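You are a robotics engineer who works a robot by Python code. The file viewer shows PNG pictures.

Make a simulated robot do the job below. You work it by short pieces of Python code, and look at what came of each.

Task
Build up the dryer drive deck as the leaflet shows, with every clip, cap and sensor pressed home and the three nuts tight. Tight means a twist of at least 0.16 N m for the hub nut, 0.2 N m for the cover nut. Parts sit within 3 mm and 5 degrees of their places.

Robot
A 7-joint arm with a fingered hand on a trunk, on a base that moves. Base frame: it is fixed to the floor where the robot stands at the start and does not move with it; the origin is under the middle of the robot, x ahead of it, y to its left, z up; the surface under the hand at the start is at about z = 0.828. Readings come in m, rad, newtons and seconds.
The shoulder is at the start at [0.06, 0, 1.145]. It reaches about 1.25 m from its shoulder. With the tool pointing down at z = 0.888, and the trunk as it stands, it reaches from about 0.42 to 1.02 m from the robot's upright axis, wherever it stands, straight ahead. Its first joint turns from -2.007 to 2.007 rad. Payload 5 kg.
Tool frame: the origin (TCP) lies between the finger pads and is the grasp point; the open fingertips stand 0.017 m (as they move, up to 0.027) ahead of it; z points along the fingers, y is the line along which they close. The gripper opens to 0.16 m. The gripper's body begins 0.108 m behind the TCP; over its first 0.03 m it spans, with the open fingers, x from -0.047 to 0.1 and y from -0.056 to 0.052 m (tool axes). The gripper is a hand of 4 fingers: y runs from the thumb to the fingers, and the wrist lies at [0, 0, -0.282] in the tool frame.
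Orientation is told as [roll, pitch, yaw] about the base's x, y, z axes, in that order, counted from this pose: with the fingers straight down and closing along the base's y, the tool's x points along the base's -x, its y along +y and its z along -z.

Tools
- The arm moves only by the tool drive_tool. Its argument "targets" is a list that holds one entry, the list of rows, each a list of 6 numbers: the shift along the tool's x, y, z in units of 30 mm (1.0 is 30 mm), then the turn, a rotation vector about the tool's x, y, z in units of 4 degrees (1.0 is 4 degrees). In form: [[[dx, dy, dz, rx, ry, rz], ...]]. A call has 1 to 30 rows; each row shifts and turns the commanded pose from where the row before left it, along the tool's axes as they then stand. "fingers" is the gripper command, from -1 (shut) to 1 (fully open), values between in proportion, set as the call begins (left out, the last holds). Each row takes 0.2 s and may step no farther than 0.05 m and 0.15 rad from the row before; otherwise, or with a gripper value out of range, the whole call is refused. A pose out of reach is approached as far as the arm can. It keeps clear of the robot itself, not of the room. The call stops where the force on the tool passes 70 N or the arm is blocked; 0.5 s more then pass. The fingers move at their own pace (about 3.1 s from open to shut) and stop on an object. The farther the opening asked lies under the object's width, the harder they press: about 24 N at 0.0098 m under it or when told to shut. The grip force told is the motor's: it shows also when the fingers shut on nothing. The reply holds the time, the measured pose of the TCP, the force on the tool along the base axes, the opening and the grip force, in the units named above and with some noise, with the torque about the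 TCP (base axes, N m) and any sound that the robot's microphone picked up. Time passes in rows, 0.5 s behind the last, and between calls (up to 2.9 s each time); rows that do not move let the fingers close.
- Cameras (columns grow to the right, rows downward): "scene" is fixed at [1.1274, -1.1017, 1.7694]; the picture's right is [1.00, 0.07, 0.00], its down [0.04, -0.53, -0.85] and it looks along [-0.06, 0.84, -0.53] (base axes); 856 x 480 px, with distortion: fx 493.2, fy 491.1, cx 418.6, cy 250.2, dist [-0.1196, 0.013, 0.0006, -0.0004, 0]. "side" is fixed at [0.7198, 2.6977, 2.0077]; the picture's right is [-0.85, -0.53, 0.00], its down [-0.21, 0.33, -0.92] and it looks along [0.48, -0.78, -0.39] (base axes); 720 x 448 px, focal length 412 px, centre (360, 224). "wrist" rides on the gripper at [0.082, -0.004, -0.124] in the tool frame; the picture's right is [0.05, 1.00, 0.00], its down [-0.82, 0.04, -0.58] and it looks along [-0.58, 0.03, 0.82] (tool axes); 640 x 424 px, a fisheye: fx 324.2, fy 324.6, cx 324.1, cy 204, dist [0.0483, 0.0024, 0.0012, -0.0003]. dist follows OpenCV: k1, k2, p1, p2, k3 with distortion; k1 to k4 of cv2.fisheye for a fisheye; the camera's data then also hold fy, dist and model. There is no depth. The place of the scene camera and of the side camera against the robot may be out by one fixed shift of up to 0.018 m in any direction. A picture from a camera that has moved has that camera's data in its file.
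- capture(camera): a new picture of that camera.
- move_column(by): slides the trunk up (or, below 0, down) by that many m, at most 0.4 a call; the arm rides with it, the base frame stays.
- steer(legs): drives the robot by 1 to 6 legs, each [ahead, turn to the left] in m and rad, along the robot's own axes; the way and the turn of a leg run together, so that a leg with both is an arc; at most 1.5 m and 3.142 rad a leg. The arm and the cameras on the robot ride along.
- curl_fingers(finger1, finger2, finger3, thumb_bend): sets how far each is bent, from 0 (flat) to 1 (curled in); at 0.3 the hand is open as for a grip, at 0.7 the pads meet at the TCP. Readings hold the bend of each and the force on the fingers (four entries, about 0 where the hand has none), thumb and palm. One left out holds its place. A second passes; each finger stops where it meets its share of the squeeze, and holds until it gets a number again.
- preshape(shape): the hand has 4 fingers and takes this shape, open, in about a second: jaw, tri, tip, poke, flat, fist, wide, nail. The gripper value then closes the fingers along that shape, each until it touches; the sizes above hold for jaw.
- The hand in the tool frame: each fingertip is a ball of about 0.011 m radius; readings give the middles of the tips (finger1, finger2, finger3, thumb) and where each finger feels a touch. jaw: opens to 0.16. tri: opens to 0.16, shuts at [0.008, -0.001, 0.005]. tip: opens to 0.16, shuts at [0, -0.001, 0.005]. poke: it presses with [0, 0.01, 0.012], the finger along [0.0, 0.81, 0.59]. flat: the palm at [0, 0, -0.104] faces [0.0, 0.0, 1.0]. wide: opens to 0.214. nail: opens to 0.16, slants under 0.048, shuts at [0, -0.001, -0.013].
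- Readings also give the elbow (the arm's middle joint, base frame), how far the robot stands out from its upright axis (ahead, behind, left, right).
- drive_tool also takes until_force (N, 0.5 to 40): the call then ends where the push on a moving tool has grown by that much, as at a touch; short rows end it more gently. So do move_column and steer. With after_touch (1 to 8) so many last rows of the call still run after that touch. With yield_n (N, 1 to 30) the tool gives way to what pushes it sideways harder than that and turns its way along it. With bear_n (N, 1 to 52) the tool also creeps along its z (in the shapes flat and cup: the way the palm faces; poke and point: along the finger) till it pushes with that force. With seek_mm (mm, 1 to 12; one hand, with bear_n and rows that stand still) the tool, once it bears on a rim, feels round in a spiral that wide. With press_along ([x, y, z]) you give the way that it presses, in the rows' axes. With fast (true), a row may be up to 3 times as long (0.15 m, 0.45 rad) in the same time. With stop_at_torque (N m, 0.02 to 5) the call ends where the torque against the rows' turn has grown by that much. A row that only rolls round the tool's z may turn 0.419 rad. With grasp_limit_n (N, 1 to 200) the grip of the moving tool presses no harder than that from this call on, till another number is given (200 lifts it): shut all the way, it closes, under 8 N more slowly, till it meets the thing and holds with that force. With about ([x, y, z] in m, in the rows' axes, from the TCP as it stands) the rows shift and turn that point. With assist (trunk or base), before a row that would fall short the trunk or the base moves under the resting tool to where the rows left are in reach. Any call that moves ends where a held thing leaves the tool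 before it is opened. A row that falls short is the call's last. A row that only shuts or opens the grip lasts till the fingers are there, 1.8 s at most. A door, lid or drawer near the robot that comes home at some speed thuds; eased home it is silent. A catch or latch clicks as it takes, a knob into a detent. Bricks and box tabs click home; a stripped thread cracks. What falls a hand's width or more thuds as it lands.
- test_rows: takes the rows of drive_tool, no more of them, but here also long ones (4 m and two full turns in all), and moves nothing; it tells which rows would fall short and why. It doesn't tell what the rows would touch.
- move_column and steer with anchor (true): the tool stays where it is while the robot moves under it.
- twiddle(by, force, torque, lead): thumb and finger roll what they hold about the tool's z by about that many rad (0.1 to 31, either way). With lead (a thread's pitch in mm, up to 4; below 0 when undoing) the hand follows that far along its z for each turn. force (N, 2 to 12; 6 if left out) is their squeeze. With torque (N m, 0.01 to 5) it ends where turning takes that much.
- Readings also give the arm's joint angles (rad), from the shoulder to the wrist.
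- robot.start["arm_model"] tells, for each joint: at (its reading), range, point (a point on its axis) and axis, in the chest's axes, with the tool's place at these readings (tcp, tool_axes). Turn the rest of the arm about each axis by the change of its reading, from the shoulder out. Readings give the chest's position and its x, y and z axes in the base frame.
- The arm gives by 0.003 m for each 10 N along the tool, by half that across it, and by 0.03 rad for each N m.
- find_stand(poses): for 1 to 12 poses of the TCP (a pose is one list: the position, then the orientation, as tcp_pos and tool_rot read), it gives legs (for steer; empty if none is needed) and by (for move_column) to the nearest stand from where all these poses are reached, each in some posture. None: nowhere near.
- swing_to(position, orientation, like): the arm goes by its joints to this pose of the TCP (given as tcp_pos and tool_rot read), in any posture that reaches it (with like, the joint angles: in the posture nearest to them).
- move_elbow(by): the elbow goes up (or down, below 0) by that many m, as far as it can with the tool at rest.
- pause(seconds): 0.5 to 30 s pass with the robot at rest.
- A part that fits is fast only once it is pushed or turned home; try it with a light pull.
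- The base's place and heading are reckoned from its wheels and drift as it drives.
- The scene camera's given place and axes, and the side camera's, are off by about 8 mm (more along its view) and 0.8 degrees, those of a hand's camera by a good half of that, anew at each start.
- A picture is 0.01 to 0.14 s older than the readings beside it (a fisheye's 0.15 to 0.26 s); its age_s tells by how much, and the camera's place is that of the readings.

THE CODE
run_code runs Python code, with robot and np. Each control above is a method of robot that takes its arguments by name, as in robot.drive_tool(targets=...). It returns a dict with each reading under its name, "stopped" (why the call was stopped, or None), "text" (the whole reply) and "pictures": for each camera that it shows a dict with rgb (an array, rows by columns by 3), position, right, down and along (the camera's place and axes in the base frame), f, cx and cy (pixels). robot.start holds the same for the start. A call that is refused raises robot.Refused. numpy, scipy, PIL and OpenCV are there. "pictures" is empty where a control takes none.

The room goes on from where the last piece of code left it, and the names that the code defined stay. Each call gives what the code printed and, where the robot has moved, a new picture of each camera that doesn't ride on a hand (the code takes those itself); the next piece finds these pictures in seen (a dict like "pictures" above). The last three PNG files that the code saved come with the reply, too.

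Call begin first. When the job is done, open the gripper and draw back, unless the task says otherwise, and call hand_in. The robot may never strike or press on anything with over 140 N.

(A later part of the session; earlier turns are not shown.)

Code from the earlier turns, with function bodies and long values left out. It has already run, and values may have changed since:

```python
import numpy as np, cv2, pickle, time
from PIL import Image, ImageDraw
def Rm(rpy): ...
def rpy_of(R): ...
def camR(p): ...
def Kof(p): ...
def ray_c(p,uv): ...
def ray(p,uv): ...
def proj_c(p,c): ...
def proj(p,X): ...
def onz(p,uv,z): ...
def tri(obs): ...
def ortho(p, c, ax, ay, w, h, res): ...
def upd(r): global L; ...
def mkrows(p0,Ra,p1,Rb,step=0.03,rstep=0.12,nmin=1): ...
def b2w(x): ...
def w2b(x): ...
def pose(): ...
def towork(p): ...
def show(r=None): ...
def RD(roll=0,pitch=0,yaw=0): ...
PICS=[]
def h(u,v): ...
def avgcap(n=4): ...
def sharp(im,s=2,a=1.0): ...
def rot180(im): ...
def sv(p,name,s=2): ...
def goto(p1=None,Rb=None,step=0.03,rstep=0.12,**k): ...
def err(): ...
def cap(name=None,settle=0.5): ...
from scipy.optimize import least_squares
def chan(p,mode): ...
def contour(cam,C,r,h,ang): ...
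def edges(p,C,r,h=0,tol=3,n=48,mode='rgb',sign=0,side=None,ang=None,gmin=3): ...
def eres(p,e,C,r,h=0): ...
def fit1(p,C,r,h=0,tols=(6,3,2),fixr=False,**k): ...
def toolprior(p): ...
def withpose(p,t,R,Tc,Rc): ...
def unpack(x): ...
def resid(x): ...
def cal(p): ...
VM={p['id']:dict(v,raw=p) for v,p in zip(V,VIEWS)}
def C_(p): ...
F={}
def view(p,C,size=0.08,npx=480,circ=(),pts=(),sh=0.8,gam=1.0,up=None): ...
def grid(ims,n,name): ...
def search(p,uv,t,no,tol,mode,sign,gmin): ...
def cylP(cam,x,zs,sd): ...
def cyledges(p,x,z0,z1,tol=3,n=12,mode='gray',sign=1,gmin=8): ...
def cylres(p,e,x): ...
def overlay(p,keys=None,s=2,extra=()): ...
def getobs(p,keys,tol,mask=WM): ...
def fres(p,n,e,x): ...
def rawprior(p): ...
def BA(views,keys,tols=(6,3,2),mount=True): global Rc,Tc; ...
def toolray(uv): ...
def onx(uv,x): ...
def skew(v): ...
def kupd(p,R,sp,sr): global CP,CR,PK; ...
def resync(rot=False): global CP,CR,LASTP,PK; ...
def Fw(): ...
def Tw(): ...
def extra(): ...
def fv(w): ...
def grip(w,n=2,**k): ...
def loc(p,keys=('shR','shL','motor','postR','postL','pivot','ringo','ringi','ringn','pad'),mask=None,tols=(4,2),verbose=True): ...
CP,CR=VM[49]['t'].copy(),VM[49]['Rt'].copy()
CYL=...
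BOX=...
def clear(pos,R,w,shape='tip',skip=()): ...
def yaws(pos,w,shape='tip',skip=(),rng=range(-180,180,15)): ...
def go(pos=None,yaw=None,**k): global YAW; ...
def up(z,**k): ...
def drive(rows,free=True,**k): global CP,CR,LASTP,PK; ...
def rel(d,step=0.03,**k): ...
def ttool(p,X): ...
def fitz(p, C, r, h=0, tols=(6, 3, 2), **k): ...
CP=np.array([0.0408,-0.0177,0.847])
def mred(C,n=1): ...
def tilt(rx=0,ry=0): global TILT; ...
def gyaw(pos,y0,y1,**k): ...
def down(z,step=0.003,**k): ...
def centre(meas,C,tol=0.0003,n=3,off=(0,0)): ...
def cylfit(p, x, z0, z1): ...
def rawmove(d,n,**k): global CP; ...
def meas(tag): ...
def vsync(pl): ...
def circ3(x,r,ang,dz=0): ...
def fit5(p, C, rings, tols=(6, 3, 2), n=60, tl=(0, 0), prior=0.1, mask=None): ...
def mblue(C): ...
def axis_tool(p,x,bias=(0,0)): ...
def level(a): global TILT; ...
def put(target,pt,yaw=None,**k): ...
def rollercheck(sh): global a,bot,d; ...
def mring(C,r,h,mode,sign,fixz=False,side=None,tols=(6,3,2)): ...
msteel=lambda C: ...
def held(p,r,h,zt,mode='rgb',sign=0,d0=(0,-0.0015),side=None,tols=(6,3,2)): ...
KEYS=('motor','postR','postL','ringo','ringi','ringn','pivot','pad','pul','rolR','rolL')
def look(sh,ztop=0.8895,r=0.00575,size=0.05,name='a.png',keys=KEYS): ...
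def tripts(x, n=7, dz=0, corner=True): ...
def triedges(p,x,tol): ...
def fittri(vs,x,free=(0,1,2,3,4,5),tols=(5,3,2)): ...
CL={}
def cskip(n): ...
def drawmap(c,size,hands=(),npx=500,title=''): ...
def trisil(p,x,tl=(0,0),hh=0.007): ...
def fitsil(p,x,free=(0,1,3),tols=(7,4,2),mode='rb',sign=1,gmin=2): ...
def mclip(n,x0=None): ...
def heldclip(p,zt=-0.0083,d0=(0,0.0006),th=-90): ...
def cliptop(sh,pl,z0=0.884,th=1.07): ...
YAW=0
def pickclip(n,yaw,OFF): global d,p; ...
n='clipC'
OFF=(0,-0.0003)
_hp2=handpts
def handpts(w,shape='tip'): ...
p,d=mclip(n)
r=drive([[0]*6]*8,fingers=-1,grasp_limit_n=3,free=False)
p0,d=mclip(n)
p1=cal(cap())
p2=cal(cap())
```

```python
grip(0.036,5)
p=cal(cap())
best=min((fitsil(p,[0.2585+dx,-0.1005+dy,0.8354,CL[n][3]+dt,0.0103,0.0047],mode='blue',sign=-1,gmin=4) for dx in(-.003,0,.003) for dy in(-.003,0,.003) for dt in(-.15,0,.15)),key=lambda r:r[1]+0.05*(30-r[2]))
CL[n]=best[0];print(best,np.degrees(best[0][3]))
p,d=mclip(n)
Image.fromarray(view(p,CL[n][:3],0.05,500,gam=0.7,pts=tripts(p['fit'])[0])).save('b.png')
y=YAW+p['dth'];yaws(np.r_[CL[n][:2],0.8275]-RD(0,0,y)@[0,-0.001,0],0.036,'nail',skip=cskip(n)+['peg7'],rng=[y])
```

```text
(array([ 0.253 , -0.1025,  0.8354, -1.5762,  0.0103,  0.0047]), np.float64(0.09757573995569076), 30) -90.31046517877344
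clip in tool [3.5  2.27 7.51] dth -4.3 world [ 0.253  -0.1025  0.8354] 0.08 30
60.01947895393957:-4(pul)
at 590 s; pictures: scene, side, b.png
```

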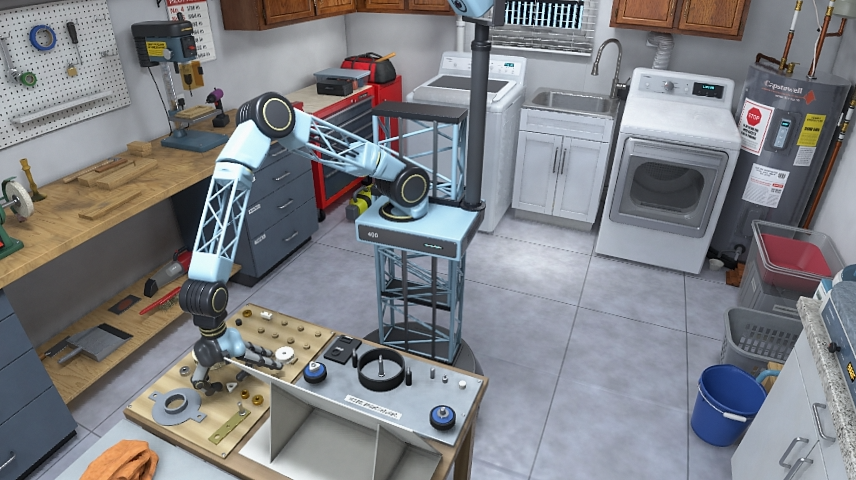

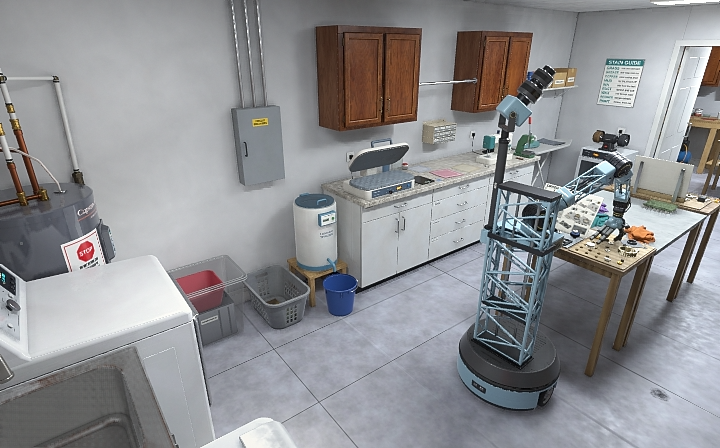

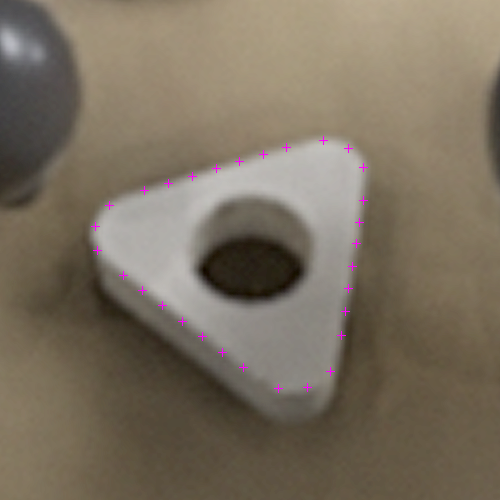

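```python
BOX['arm']=[0.292,0.405,-0.037,-0.004,0.8315];BOX['lbase']=[0.197,0.42,0.044,0.47,0.826]
CYL['cover']=[0.3673,-0.1846,.061,.8305];CYL['collar']=[0.3673,-0.1846,.027,.843]
for c in([0.253,-0.1025],[0.27,-0.10],[0.28,-0.11],[0.24,-0.11]):
    print(c,end=' ');yaws(np.r_[c,0.8275],0.036,'nail',skip=cskip(n),rng=range(-180,180,10))
print('tip');yaws(np.r_[0.253,-0.1025,0.847],0.04,'tip',skip=cskip(n),rng=range(-180,180,30))
print('clipB');yaws(np.r_[CL['clipB'][:2],0.8275],0.036,'nail',skip=cskip('clipB')+cskip('clipC'),rng=[-177.3,-117.3,-57.3,2.7,62.7,122.7])
```

```text
[0.253, -0.1025] -180:-12(wheel) -170:-8(wheel) -160:-11(cover) -150:-11(cover) -140:-12(collar) -130:-12(collar) -120:-12(collar) -110:-12(collar) -100:-11(cover) -90:-11(cover) -80:-2(peg6) -70:-10(arm) -60:-11(arm) -50:-12(armstud) -40:-11(arm) -30:-11(arm) -20:-12(armstud) -10:-11(arm) 0:-3(bush) 10:-11(nutA) 20:-11(nutA) 30:-11(peg7) 40:4(peg7) 50:-4(peg7) 60:-11(peg7) 70:-3(peg7) 80:-5(pul) 90:-7(clipB) 100:-7(clipB2) 110:-0(clipB0) 120:-12(wheel) 130:-12(wheel) 140:-12(wheel) 150:-12(wheel) 160:-12(wheel) 170:-12(wheel)
[0.27, -0.1] -180:-11(wheel) -170:-11(cover) -160:-11(cover) -150:-12(collar) -140:-12(collar) -130:-11(cover) -120:-12(collar) -110:-12(collar) -100:-11(cover) -90:-11(cover) -80:-0(cover) -70:-11(arm) -60:-11(arm) -50:-11(arm) -40:-11(arm) -30:-11(arm) -20:-11(arm) -10:-11(arm) 0:-11(arm) 10:-5(bush) 20:-11(nutA) 30:-11(nutA) 40:-11(peg7) 50:8 60:-11(peg7) 70:-10(peg7) 80:-8(peg6) 90:-3(peg6) 100:3(clipB2) 110:-4(peg6) 120:-12(wheel) 130:-12(wheel) 140:-12(wheel) 150:-12(wheel) 160:-12(wheel) 170:-12(wheel)
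[0.28, -0.11] -180:-11(cover) -170:-11(cover) -160:-11(collar) -150:-12(collar) -140:-12(collar) -130:-11(cover) -120:-12(collar) -110:-12(collar) -100:-11(cover) -90:-11(cover) -80:-9(cover) -70:-5(arm) -60:-11(arm) -50:-11(arm) -40:-11(arm) -30:-11(arm) -20:-11(arm) -10:-11(arm) 0:-11(armstud) 10:-11(arm) 20:-11(nutA) 30:-11(nutA) 40:-11(peg7) 50:3(cover) 60:-11(peg7) 70:-11(peg6) 80:-11(peg6) 90:5(peg6) 100:-2(peg6) 110:-12(wheel) 120:-12(wheel) 130:-12(wheel) 140:-12(wheel) 150:-12(wheel) 160:-12(wheel) 170:-12(wheel)
[0.24, -0.11] -180:-12(wheel) -170:-12(wheel) -160:-7(cover) -150:-11(cover) -140:-12(collar) -130:-12(collar) -120:-11(cover) -110:-12(collar) -100:-12(collar) -90:-11(cover) -80:-6(peg6) -70:-5(arm) -60:-11(arm) -50:-12(armstud) -40:-8(arm) -30:-11(arm) -20:-12(armstud) -10:-8(arm) 0:-11(nutA) 10:-11(nutA) 20:-11(peg7) 30:-3(stat) 40:-1(pul) 50:-12(pul) 60:-7(peg7) 70:-5(pul) 80:-12(pul) 90:-11(clipB) 100:-5(clipB2) 110:-5(clipB0) 120:-12(wheel) 130:-12(wheel) 140:-12(hub) 150:-12(wheel) 160:-12(wheel) 170:-12(hub)
tip
-180:-11(wheel) -150:-10(stat) -120:-1(collar) -90:0(cover) -60:-3(armstud) -30:-9(nutA) 0:-2(nutA) 30:-7(peg7) 60:-9(peg7) 90:6(pul) 120:-11(wheel) 150:-11(wheel)
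clipB
-177.3:-12(wheel) -117.3:-12(wheel) -57.3:2(peg6) 2.7:-11(pul) 62.7:-11(peg5) 122.7:-5(peg6)
at 590 s; pictures: none, as the robot has not moved
```

```python
up(0.885);upd(robot.preshape(shape='tip'));grip(0.038,8)
F[n]=CL[n][:3].copy();OFF=(0,-0.003)
put(F[n]+[0,0,0.02],np.array([*OFF,0.0115]),60)
p,d=centre(lambda C:mclip(n),None,tol=0.0005,off=OFF,n=2)
down(0.84,0.001,until_force=2);show();extra()
rel([0,0,0.0007],free=False)
p,d=mclip(n)
r=drive([[0]*6]*8,fingers=-1,grasp_limit_n=2,free=False);show();extra()
p,d=mclip(n)
R1=RD(0,0,50);c0=CP+CR@d;c1=np.r_[0.270,-0.100,c0[2]];pp=c1-R1@d;pp[2]=CP[2]
goto(pp,R1,step=0.002,free=False);YAW=50;show();extra()
grip(0.038,4);rel([0,0,0.015],step=0.005)
CL[n][:2]=c1[:2];CL[n][3]=np.radians(-100.3)
p,d=mclip(n);CL[n]=p['fit'];sv(p,'a.png')
```

```text
clip in tool [-0.29 -3.73 31.11] dth -0.7 world [ 0.2538 -0.1026  0.8354] 0.16 30
clip in tool [ 0.06 -2.21 30.77] dth -0.5 world [ 0.2533 -0.1025  0.8354] 0.14 30
STOP stopped in row 23: the force on the tool changed by as much as was asked; the commanded pose now lies on the row's line, as far along as the tool got
t 603.8 pos [ 0.2499 -0.101   0.8465] rpy [-0.1  0.1 60.2] F [ 0.5 -0.2  0.5] T [-0.   -0.05 -0.02] w 0.0387 g 0.1 stop stopped in row 23: the force on the tool changed by as much as was asked; the commanded pose now lies on the row's line, as far along as the tool got
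    finger forces: [0.1, 0.0, 0.0, 0.0, 0.7, 0.0] | fingertips: [[0.03, 0.1218, -0.013], [-0.0008, 0.029, 0.0055], [-0.0299, 0.1248, -0.0142], [-0.0007, -0.0318, 0.0038]] | touch: [-, -, -, [-0.0026, -0.0354, 0.0189]] | stopped in row 23: the force on the tool changed by as much as was asked; the commanded pose now lies on the row's line, as far along as the tool got
clip in tool [ 0.19 -2.87 11.62] dth -0.4 world [ 0.2531 -0.1024  0.8354] 0.09 30
t 607.1 pos [ 0.2499 -0.101   0.8466] rpy [ 0.1  0.1 60.2] F [0.7 0.4 1. ] T [-0.03  0.01 -0.02] w 0.0203 g 2.0 stop None
    finger forces: [0.1, 1.9, 0.0, 0.0, 1.6, 0.1] | fingertips: [[0.0304, 0.1155, -0.0076], [0.0001, 0.0197, 0.007], [-0.0298, 0.1173, -0.0084], [0.0, -0.0228, 0.0036]] | touch: [-, [-0.0001, 0.0124, 0.011], -, [-0.0002, -0.0152, 0.0119]]
clip in tool [ 0.3  -3.09 11.66] dth -0.6 world [ 0.2533 -0.1026  0.8354] 0.12 23
t 609.8 pos [ 0.2678 -0.0974  0.8481] rpy [-0.1  0.2 50.1] F [-0.6  0.4  1.2] T [ 0.01 -0.03  0.02] w 0.0194 g 1.8 stop None
    finger forces: [0.1, 1.2, 0.1, 0.0, 1.4, 0.0] | fingertips: [[0.0304, 0.1155, -0.0076], [0.0001, 0.0197, 0.007], [-0.0298, 0.1173, -0.0084], [-0.0005, -0.0222, 0.0046]] | touch: [-, [-0.0002, 0.0124, 0.0127], -, [0.0005, -0.0137, 0.0119]]
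clip in tool [ 0.81 -2.97 26.64] dth -2.4 world [ 0.2696 -0.1003  0.8354] 0.17 29
at 614 s; pictures: scene, side, a.png
```

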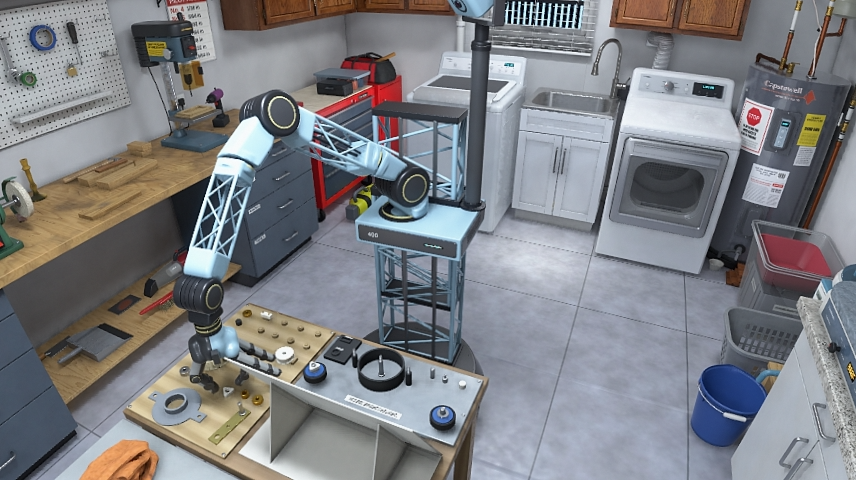

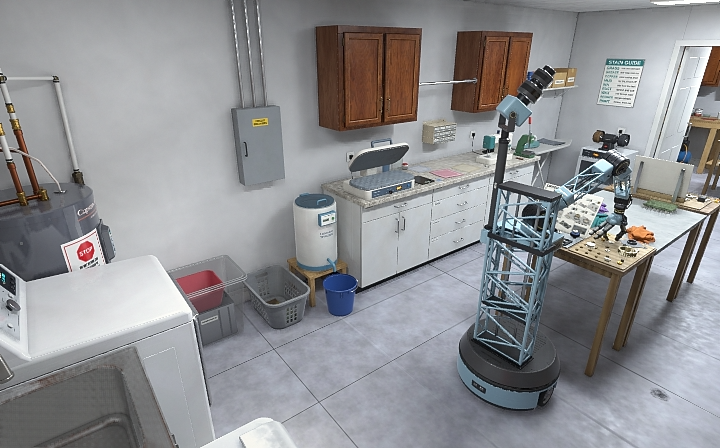

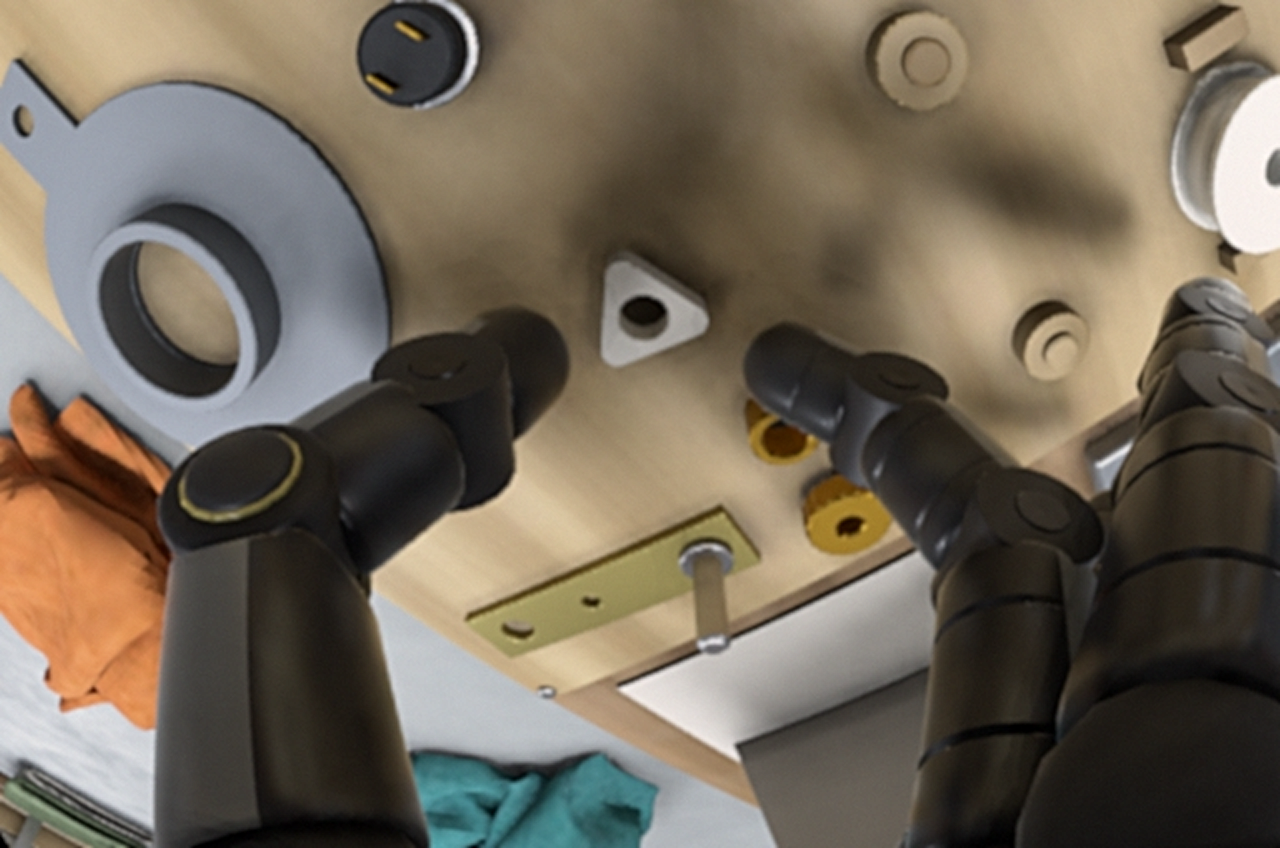

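```python
up(0.89);upd(robot.preshape(shape='nail'));grip(0.036,8);F[n]=CL[n][:3].copy()
for k in range(3): CYL.pop('clipC'+str(k))
CYL.pop('clipC')
OFF=(0,-0.0042)
put(F[n]+[0,0,0.02],np.array([*OFF,-0.008]),47.6)
p,d=mclip(n);go(None,YAW+p['dth'])
p,d=centre(lambda C:mclip(n),None,tol=0.0005,off=OFF,n=2)
r=down(0.8315,0.003,until_force=2.5);assert not r['stopped']
p,d=centre(lambda C:mclip(n),None,tol=0.0004,off=OFF,n=4)
down(0.822,0.001,until_force=3);show();extra()
rel([0,0,-0.001],free=False)
r=drive([[0]*6]*8,fingers=-1,grasp_limit_n=4,free=False);show();extra()
p0,d=mclip(n)
rel([0,0,0.012],step=0.004,free=False);show();extra()
p1=cal(cap());upd(robot.pause(seconds=4));extra();p2=cal(cap())
HD,th=heldclip(p2,d0=(0,-0.0045),th=90)
grid([view(q,q['t']+q['Rt']@[0,0,-0.008],0.05,500,gam=0.7) for q in(p0,p1,p2)],3,'b.png')
```

```text
clip in tool [-1.37 -5.   12.47] dth -0.3 world [ 0.2706 -0.0997  0.8354] 0.12 29
clip in tool [-1.26 -4.78 12.22] dth 0.4 world [ 0.2706 -0.0996  0.8354] 0.1 29
clip in tool [-0.03 -4.31 11.68] dth 0.4 world [ 0.2705 -0.0999  0.8354] 0.16 29
clip in tool [ 0.86 -4.01 -4.22] dth 0.8 world [ 0.2696 -0.0999  0.8354] 0.14 30
clip in tool [-0.14 -4.3  -4.16] dth 0.3 world [ 0.27   -0.1     0.8354] 0.07 30
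STOP stopped in row 8: the force on the tool changed by as much as was asked; the commanded pose now lies on the row's line, as far along as the tool got
t 628.4 pos [ 0.2654 -0.0976  0.8262] rpy [ 0.3  0.2 47.2] F [-0.1  0.5  0.8] T [-0.02 -0.02 -0.02] w 0.0358 g 0.1 stop stopped in row 8: the force on the tool changed by as much as was asked; the commanded pose now lies on the row's line, as far along as the tool got
    finger forces: [0.0, 0.2, 0.1, 0.1, 0.5, 0.0] | fingertips: [[0.0294, 0.1238, -0.0141], [0.0006, 0.0295, -0.0126], [-0.03, 0.1223, -0.0127], [0.0002, -0.0315, -0.0146]] | touch: [-, -, -, [-0.0001, -0.0312, -0.0015]] | stopped in row 8: the force on the tool changed by as much as was asked; the commanded pose now lies on the row's line, as far along as the tool got
t 630.5 pos [ 0.2657 -0.0952  0.8287] rpy [ 0.8 -0.1 47.3] F [-0.5  1.7  6.3] T [ 0.36  0.48 -0.03] w 0.0209 g 3.7 stop None
    finger forces: [3.7, 2.8, 1.5, 0.0, 2.4, 0.1] | fingertips: [[0.0302, 0.1146, -0.0061], [0.0005, 0.0188, -0.0111], [-0.031, 0.1173, -0.0079], [-0.0005, -0.0251, -0.0143]] | touch: [[0.0294, 0.1162, 0.0005], [-0.0005, 0.0117, -0.0101], [-0.0305, 0.1161, 0.0017], [-0.0004, -0.0147, -0.0084]]
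clip in tool [-0.45 -4.39 -8.33] dth -0.5 world [ 0.2692 -0.0989  0.8354] 0.18 24
t 632.3 pos [ 0.2672 -0.0968  0.8383] rpy [-0.  -0.1 47.4] F [ 0.1 -0.4  0.8] T [ 0.02 -0.03  0.03] w 0.0208 g 3.5 stop None
    finger forces: [0.1, 3.0, 0.0, 0.0, 2.8, 0.1] | fingertips: [[0.0299, 0.1044, -0.0009], [0.0005, 0.0188, -0.0111], [-0.0301, 0.1091, -0.0021], [-0.0005, -0.0251, -0.0143]] | touch: [-, [0.0003, 0.011, -0.0095], -, [0.0005, -0.0153, -0.0093]]
    finger forces: [0.2, 3.0, 0.0, 0.1, 2.7, 0.0] | fingertips: [[0.0299, 0.1044, -0.0009], [0.0005, 0.0188, -0.0111], [-0.0301, 0.1091, -0.0021], [-0.0005, -0.0251, -0.0143]] | touch: [-, [-0.0001, 0.0107, -0.01], -, [-0.0003, -0.0149, -0.009]]
held clip [-0.4  -4.48 -8.3 ] th 89.7 0.18 24
at 637 s; pictures: scene, side, b.png
```

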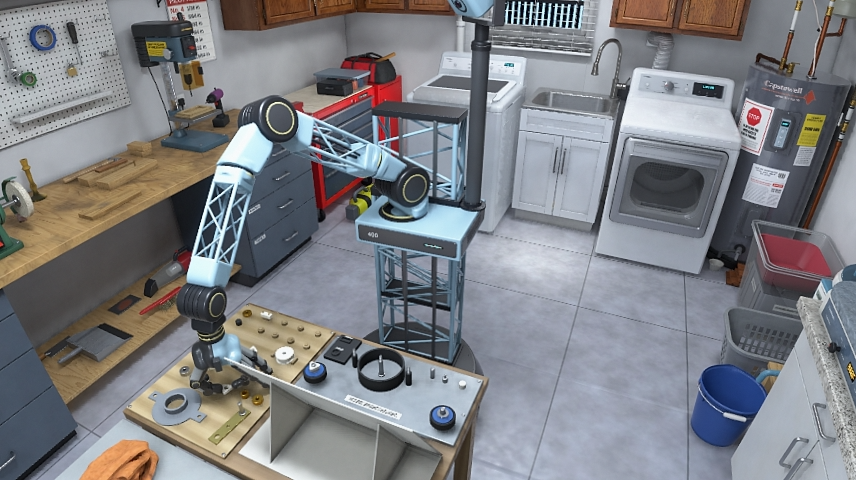

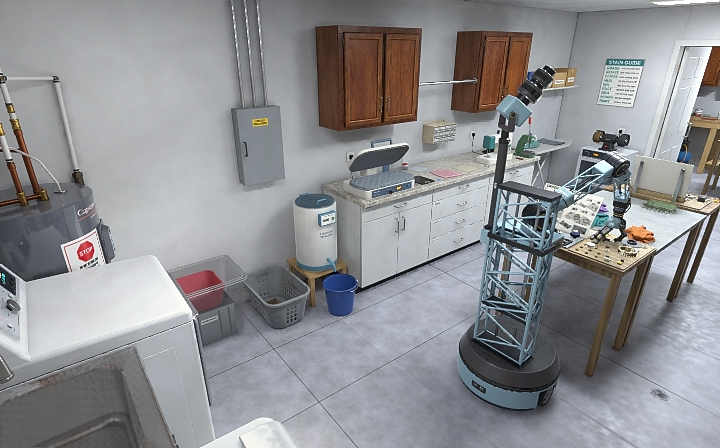

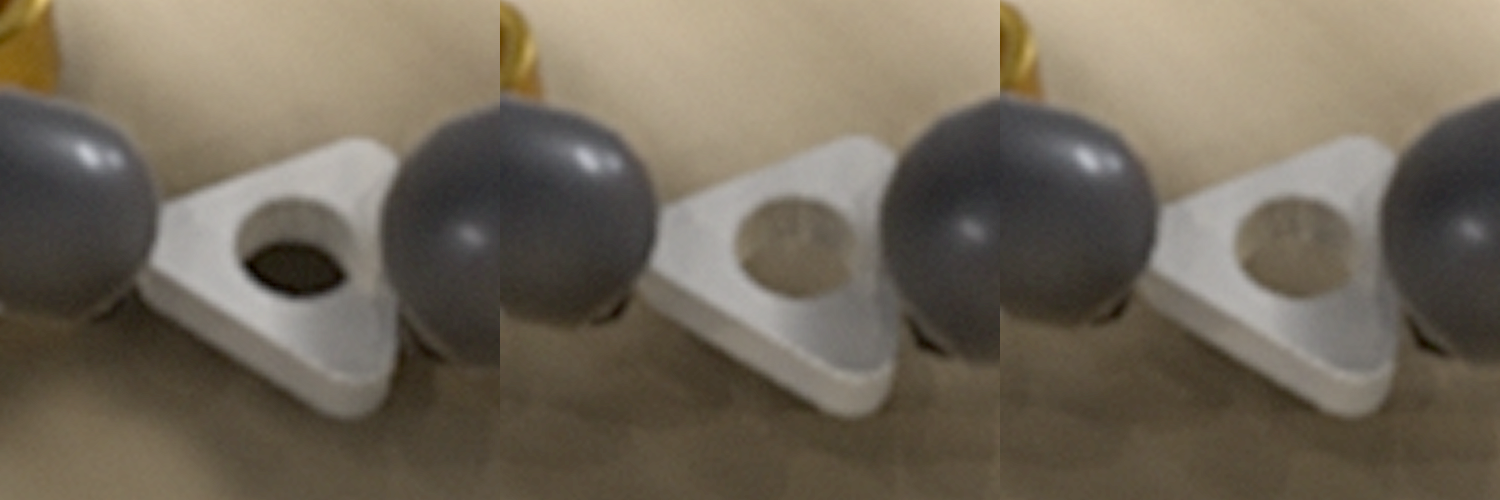

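```python
up(0.925,step=0.015);go([0.125,-0.08,0.93],31.4,step=0.02)
put([*F['shL'][:2],0.935],HD,step=0.025);put([*F['shL'][:2],0.9025],HD,step=0.01)
KEYS=tuple(k for k in KEYS if k!='pul')
def align(sh,dz=0.001,n=3,tol=0.00035,**k):
    for i in range(n):
        pl,W=look(sh,**k);e=(F[sh]-W)*[1,1,0]
        if np.linalg.norm(e)<tol or i==n-1: break
        rel(e*0.85-[0,0,dz])
    return pl,W
pl,W=align('shL');HD2,_=heldclip(pl,d0=HD[:2],th=90);extra()
```

```text
loc [ 0.04 -0.04 -0.3  -0.01 -0.04 -0.  ] [('rolL', 31)]
part-post [-0.43 -1.01 14.07] in tool [-1.29 -3.83  5.77] tool-CP [-0.16 -0.42 -0.26]
loc [ 0.08 -0.35 -0.4  -0.06 -0.04 -0.  ] [('rolL', 31)]
part-post [-0.38 -0.84 12.98] in tool [-1.15 -3.95  4.68] tool-CP [-0.2  -0.66 -0.29]
loc [ 0.34 -0.16 -0.24  0.02 -0.03  0.01] [('rolL', 31)]
part-post [ 0.65 -0.04 11.72] in tool [ 0.14 -4.1   3.42] tool-CP [ 0.35 -0.55 -0.35]
held clip [-0.2  -4.78 -8.3 ] th 89.7 0.17 17
    finger forces: [0.0, 2.8, 0.0, 0.0, 2.5, 0.0] | fingertips: [[0.0299, 0.1044, -0.0009], [0.0005, 0.0188, -0.0111], [-0.0301, 0.1091, -0.0021], [-0.0005, -0.0251, -0.0143]] | touch: [-, [-0.0004, 0.0095, -0.0088], -, [0.0001, -0.0154, -0.0079]]
at 649 s; pictures: scene, side, a.png
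```

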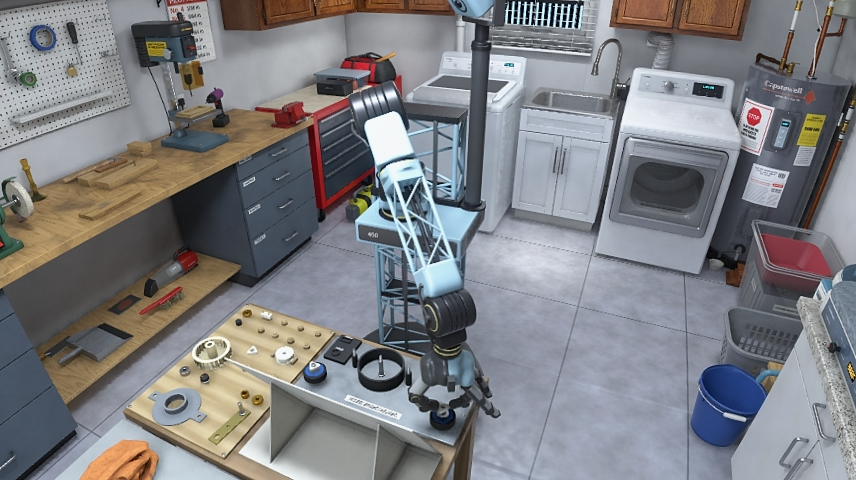

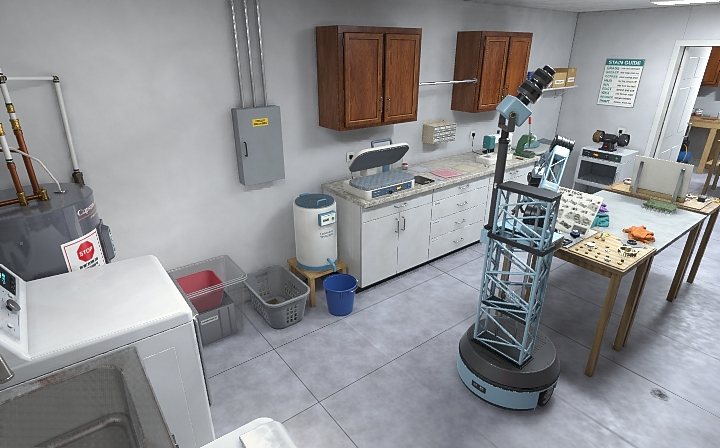

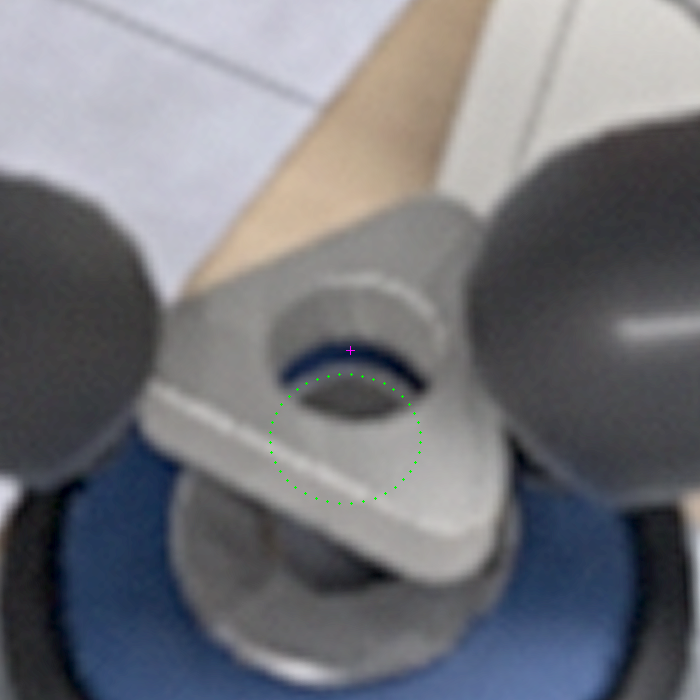

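```python
rel(CR@[0.0003,0.0004,0]-[0,0,0.0005])
r=rel([0,0,-0.02],step=0.001,until_force=5);show();extra()
pl,W=look('shL',name='b.png');extra()
```

```text
STOP stopped in row 19: the force on the tool changed by as much as was asked; the commanded pose now lies on the row's line, as far along as the tool got
t 653.8 pos [0.1277 0.4361 0.8762] rpy [-0.1 -0.1 31.2] F [-0.6 -1.3  1.5] T [ 0.02 -0.02 -0.03] w 0.0205 g 3.8 stop stopped in row 19: the force on the tool changed by as much as was asked; the commanded pose now lies on the row's line, as far along as the tool got
    finger forces: [0.1, 3.4, 0.1, 0.1, 5.1, 0.1] | fingertips: [[0.0299, 0.1044, -0.0009], [0.0005, 0.0188, -0.0111], [-0.0301, 0.1091, -0.0021], [0.0001, -0.0258, -0.0149]] | touch: [-, [-0.0002, 0.01, -0.0086], -, [0.0001, -0.0153, -0.0092]] | heard: snap | stopped in row 19: the force on the tool changed by as much as was asked; the commanded pose now lies on the row's line, as far along as the tool got
loc [ 0.61 -0.36 -0.63 -0.08  0.07  0.01] [('rolL', 29)]
part-post [ 0.05  0.32 -4.59] in tool [ -0.2   -4.72 -12.89] tool-CP [ 0.6  -0.36 -0.34]
    finger forces: [0.0, 3.4, 0.0, 0.1, 5.2, 0.1] | fingertips: [[0.0299, 0.1044, -0.0009], [0.0005, 0.0188, -0.0111], [-0.0301, 0.1091, -0.0021], [0.0001, -0.0258, -0.0149]] | touch: [-, [-0.0002, 0.0094, -0.0094], -, [0.0002, -0.0155, -0.0096]]
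at 654 s; pictures: scene, side, b.png
```

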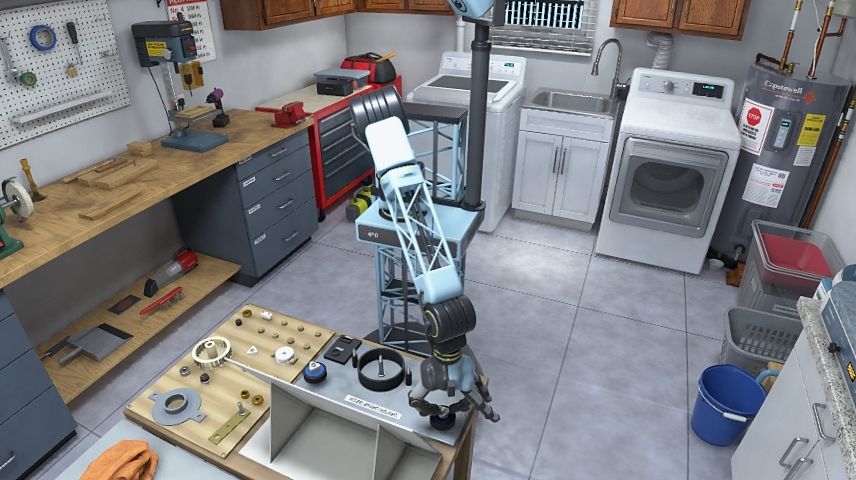

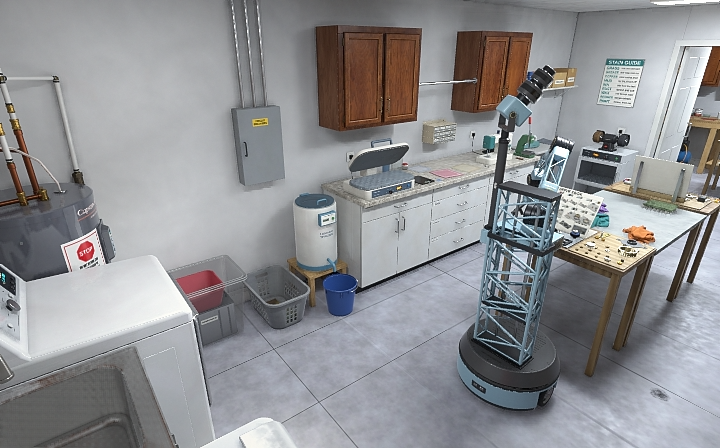

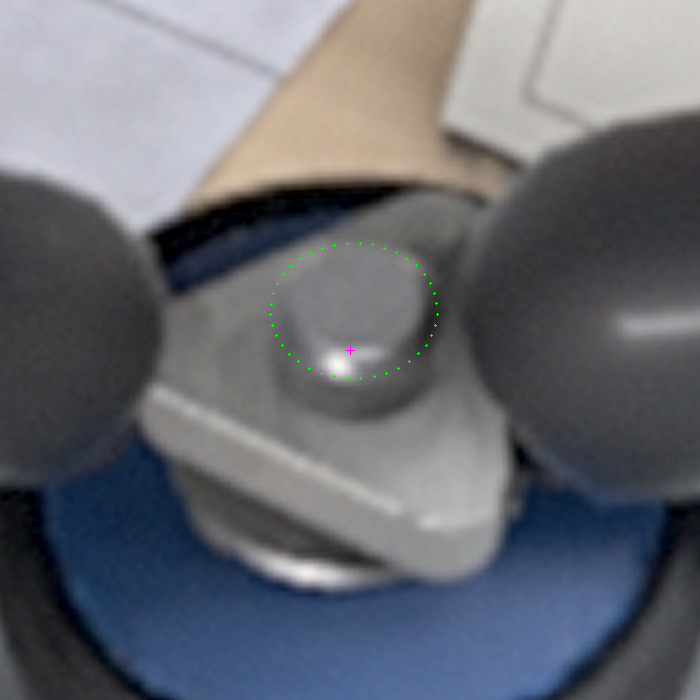

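```python
rel([0,0,-0.0025],step=0.001,free=False);upd(robot.pause(seconds=0.5));print(Fw().round(1));extra()
rel([0,0,0.003],free=False)
grip(0.036,4);up(0.93,step=0.02)
p=loc(cal(cap()),keys=KEYS);Image.fromarray(view(p,[*F['shL'][:2],0.88],0.07,500,gam=0.7)).save('a.png')
def mfit(ids,C,r,h=0,mode='rgb',sign=0,side=None,tols=(4,3,2),free=(0,1,2,3)):
    vs=[(C_(PICS[i]) if isinstance(i,int) else i) for i in ids];x=np.r_[C[:3],r];free=list(free)
    for tol in tols:
        ob=[(v,edges(v,x[:3],x[3],h,tol,mode=mode,sign=sign,side=side)) for v in vs]
        def f(y):
            z=x.copy();z[free]=y;return np.concatenate([eres(v,e,z[:3],z[3],h) for v,e in ob if len(e['ang'])])
        s=least_squares(f,x[free],loss='cauchy',f_scale=0.3,x_scale=1e-3);x[free]=s.x
    print((x*1000).round(2),np.median(abs(s.fun)).round(2),len(s.fun));return x
def visible(X,lo=0,hi=None,dmax=0.3):
    out=[]
    for q in PICS[lo:hi]:
        v=C_(q);uv=proj(v,X)[0];c=(np.array(X)-v['position'])
        if c@v['along']>0 and 130<uv[0]<480 and 25<uv[1]<330 and np.linalg.norm(c)<dmax and (q['id'] in VM or uv[1]<135): out.append(q['id'])
    return out
for n,r,z in(('bush',0.0098,0.840),('nutA',0.0138,0.840),('nutB',0.0138,0.840)):
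    ids=visible(F[n],9,dmax=0.31);print(n,ids);x=mfit(ids,[*F[n][:2],z],r,0.0115,'blue',1);F[n]=x[:3]
for sh,z in(('tip',0.847),('nail',0.8275)):
    print(sh);yaws([*F['bush'][:2],z],0.03,sh,skip=['bush'],rng=range(-180,180,10))
    yaws([*F['pivot'][:2],z+0.008],0.03,sh,skip=['pivot'],rng=range(-180,180,10))
```

```text
[ 0.4 -3.1  5.2]
    finger forces: [0.0, 3.3, 0.0, 0.1, 7.1, 0.1] | fingertips: [[0.0299, 0.1044, -0.0009], [0.0001, 0.0181, -0.0117], [-0.0301, 0.1091, -0.0021], [0.0001, -0.0258, -0.0149]] | touch: [-, [-0.0001, 0.0108, -0.0099], -, [-0.0001, -0.0166, -0.0091]]
loc [ 0.07  0.37 -0.44  0.12  0.09  0.01] [('rolL', 48)]
bush [9, 10]
[260.06 -50.97 836.18   8.59] 0.4 93
nutA [10]
[340.06  91.89 650.15  24.4 ] 0.12 48
nutB [11, 32]
[   4.16 -266.3   840.89   13.56] 0.27 93
tip
-180:-10(nutA) -170:-9(nutA) -160:-8(stat) -150:-3(nutA) -140:2(nutA) -130:3(leaflet) -120:-5(leaflet) -110:-11(leaflet) -100:-15(leaflet) -90:-9(leaflet) -80:-1(arm) -70:-2(armstud) -60:-6(armstud) -50:-12(leaflet) -40:-12(leaflet) -30:-12(leaflet) -20:-12(leaflet) -10:-12(leaflet) 0:-12(leaflet) 10:-12(leaflet) 20:-12(leaflet) 30:-12(leaflet) 40:-11(leaflet) 50:-8(peg7) 60:-5(peg7) 70:2(pul) 80:-1(peg7) 90:-8(peg7) 100:-2(peg7) 110:-9(peg6) 120:-5(peg6) 130:-5(armstud) 140:-6(peg6) 150:-9(peg6) 160:-7(nutA) 170:-9(nutA)
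-180:-13(pin) -170:-12(pin) -160:-12(ring) -150:-12(ring) -140:-12(ring) -130:-12(ring) -120:-12(ring) -110:-1(ring) -100:15 -90:11 -80:-6(rolL) -70:-12(rolL) -60:-1(rolL) -50:-10(rolL) -40:-11(rolL) -30:-0(pin) -20:-6(pin) -10:-11(pin) 0:-11(pin) 10:-11(pin) 20:-7(pin) 30:-4(postL) 40:-9(postL) 50:-9(postL) 60:-3(postL) 70:5(postL) 80:14 90:23 100:20 110:16 120:12 130:7(pin) 140:2(pin) 150:-2(pin) 160:-12(ring) 170:-12(ring)
nail
-180:-11(nutA) -170:-10(nutA) -160:-12(stat) -150:-9(cover) -140:-7(cover) -130:-9(cover) -120:-9(cover) -110:-11(leaflet) -100:-15(leaflet) -90:-15(leaflet) -80:-11(arm) -70:-7(arm) -60:-13(armstud) -50:-13(armstud) -40:-12(leaflet) -30:-12(leaflet) -20:-12(leaflet) -10:-12(leaflet) 0:-12(leaflet) 10:-12(leaflet) 20:-12(leaflet) 30:-12(leaflet) 40:-12(leaflet) 50:-7(leaflet) 60:-2(peg7) 70:-5(pul) 80:-5(pul) 90:-5(peg7) 100:-7(pul) 110:-11(peg6) 120:-16(armstud) 130:-16(armstud) 140:-9(armstud) 150:-11(peg6) 160:-8(nutA) 170:-12(stat)
-180:-13(pin) -170:-13(pin) -160:-12(ring) -150:-12(ring) -140:-14(postL) -130:-13(postL) -120:-12(ring) -110:-1(ring) -100:8 -90:11 -80:-6(rolL) -70:-12(rolL) -60:-1(rolL) -50:-10(rolL) -40:-11(rolL) -30:-0(pin) -20:-6(pin) -10:-11(pin) 0:-11(pin) 10:-11(pin) 20:-7(pin) 30:-10(postL) 40:-19(postL) 50:-19(postL) 60:-10(postL) 70:2(postL) 80:13 90:23 100:20 110:16 120:12 130:7(pin) 140:2(pin) 150:-2(pin) 160:-12(ring) 170:-13(pin)
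at 660 s; pictures: scene, side, a.png
```

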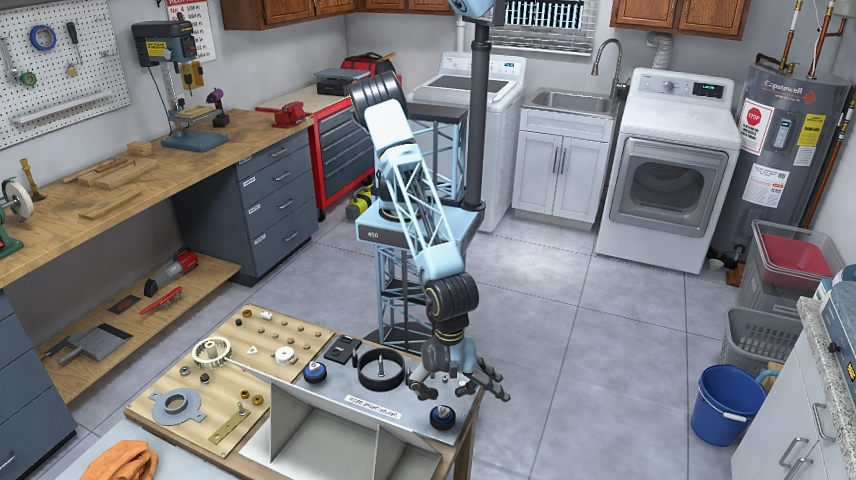

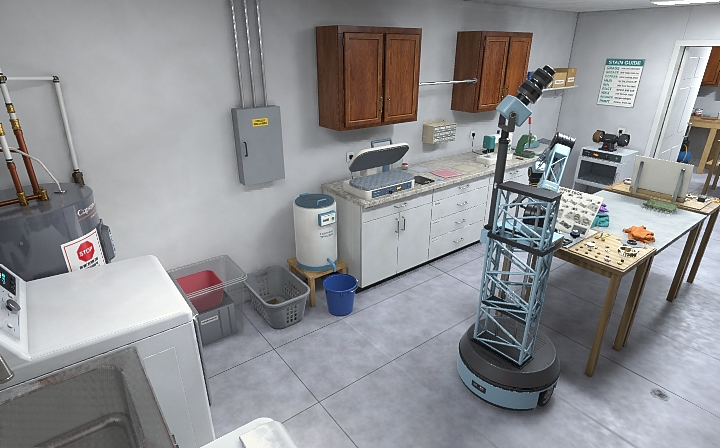

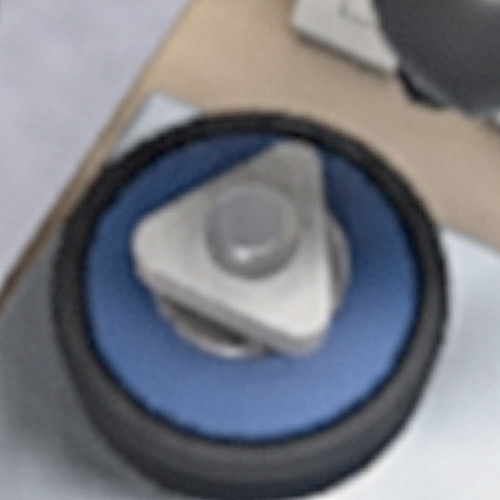

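```python
F['bush']=np.array([0.2596,-0.0506,0.8403]);F['nutA']=np.array([0.2604,-0.0079,0.8403])
go([0.11,0.05,0.96],60,step=0.04);upd(robot.preshape(shape='tip'));grip(0.032,8)
go([0.2,-0.06,0.96],72);go([*F['bush'][:2],0.89])
p=cal(avgcap(2));pb=[p]
e=fit1(p,F['bush'],0.009,0.012,mode='blue',sign=1);print(e['x'])
go([*F['bush'][:2],0.865]);p=cal(avgcap(2));pb.append(p);e=fit1(p,F['bush'],0.009,0.012,mode='blue',sign=1);print(e['x'])
x=e['x']
grid([view(q,F['bush'],0.04,600,circ=[[x[0],x[1],0.8403,x[2]],[x[0],x[1],0.8283,x[2]]]) for q in pb],2,'b.png');sv(pb[0],'a.png')
```

```text
[ 0.259  -0.0522  0.0086]
[ 0.26   -0.0522  0.0084]
at 672 s; pictures: scene, side, b.png, a.png
```

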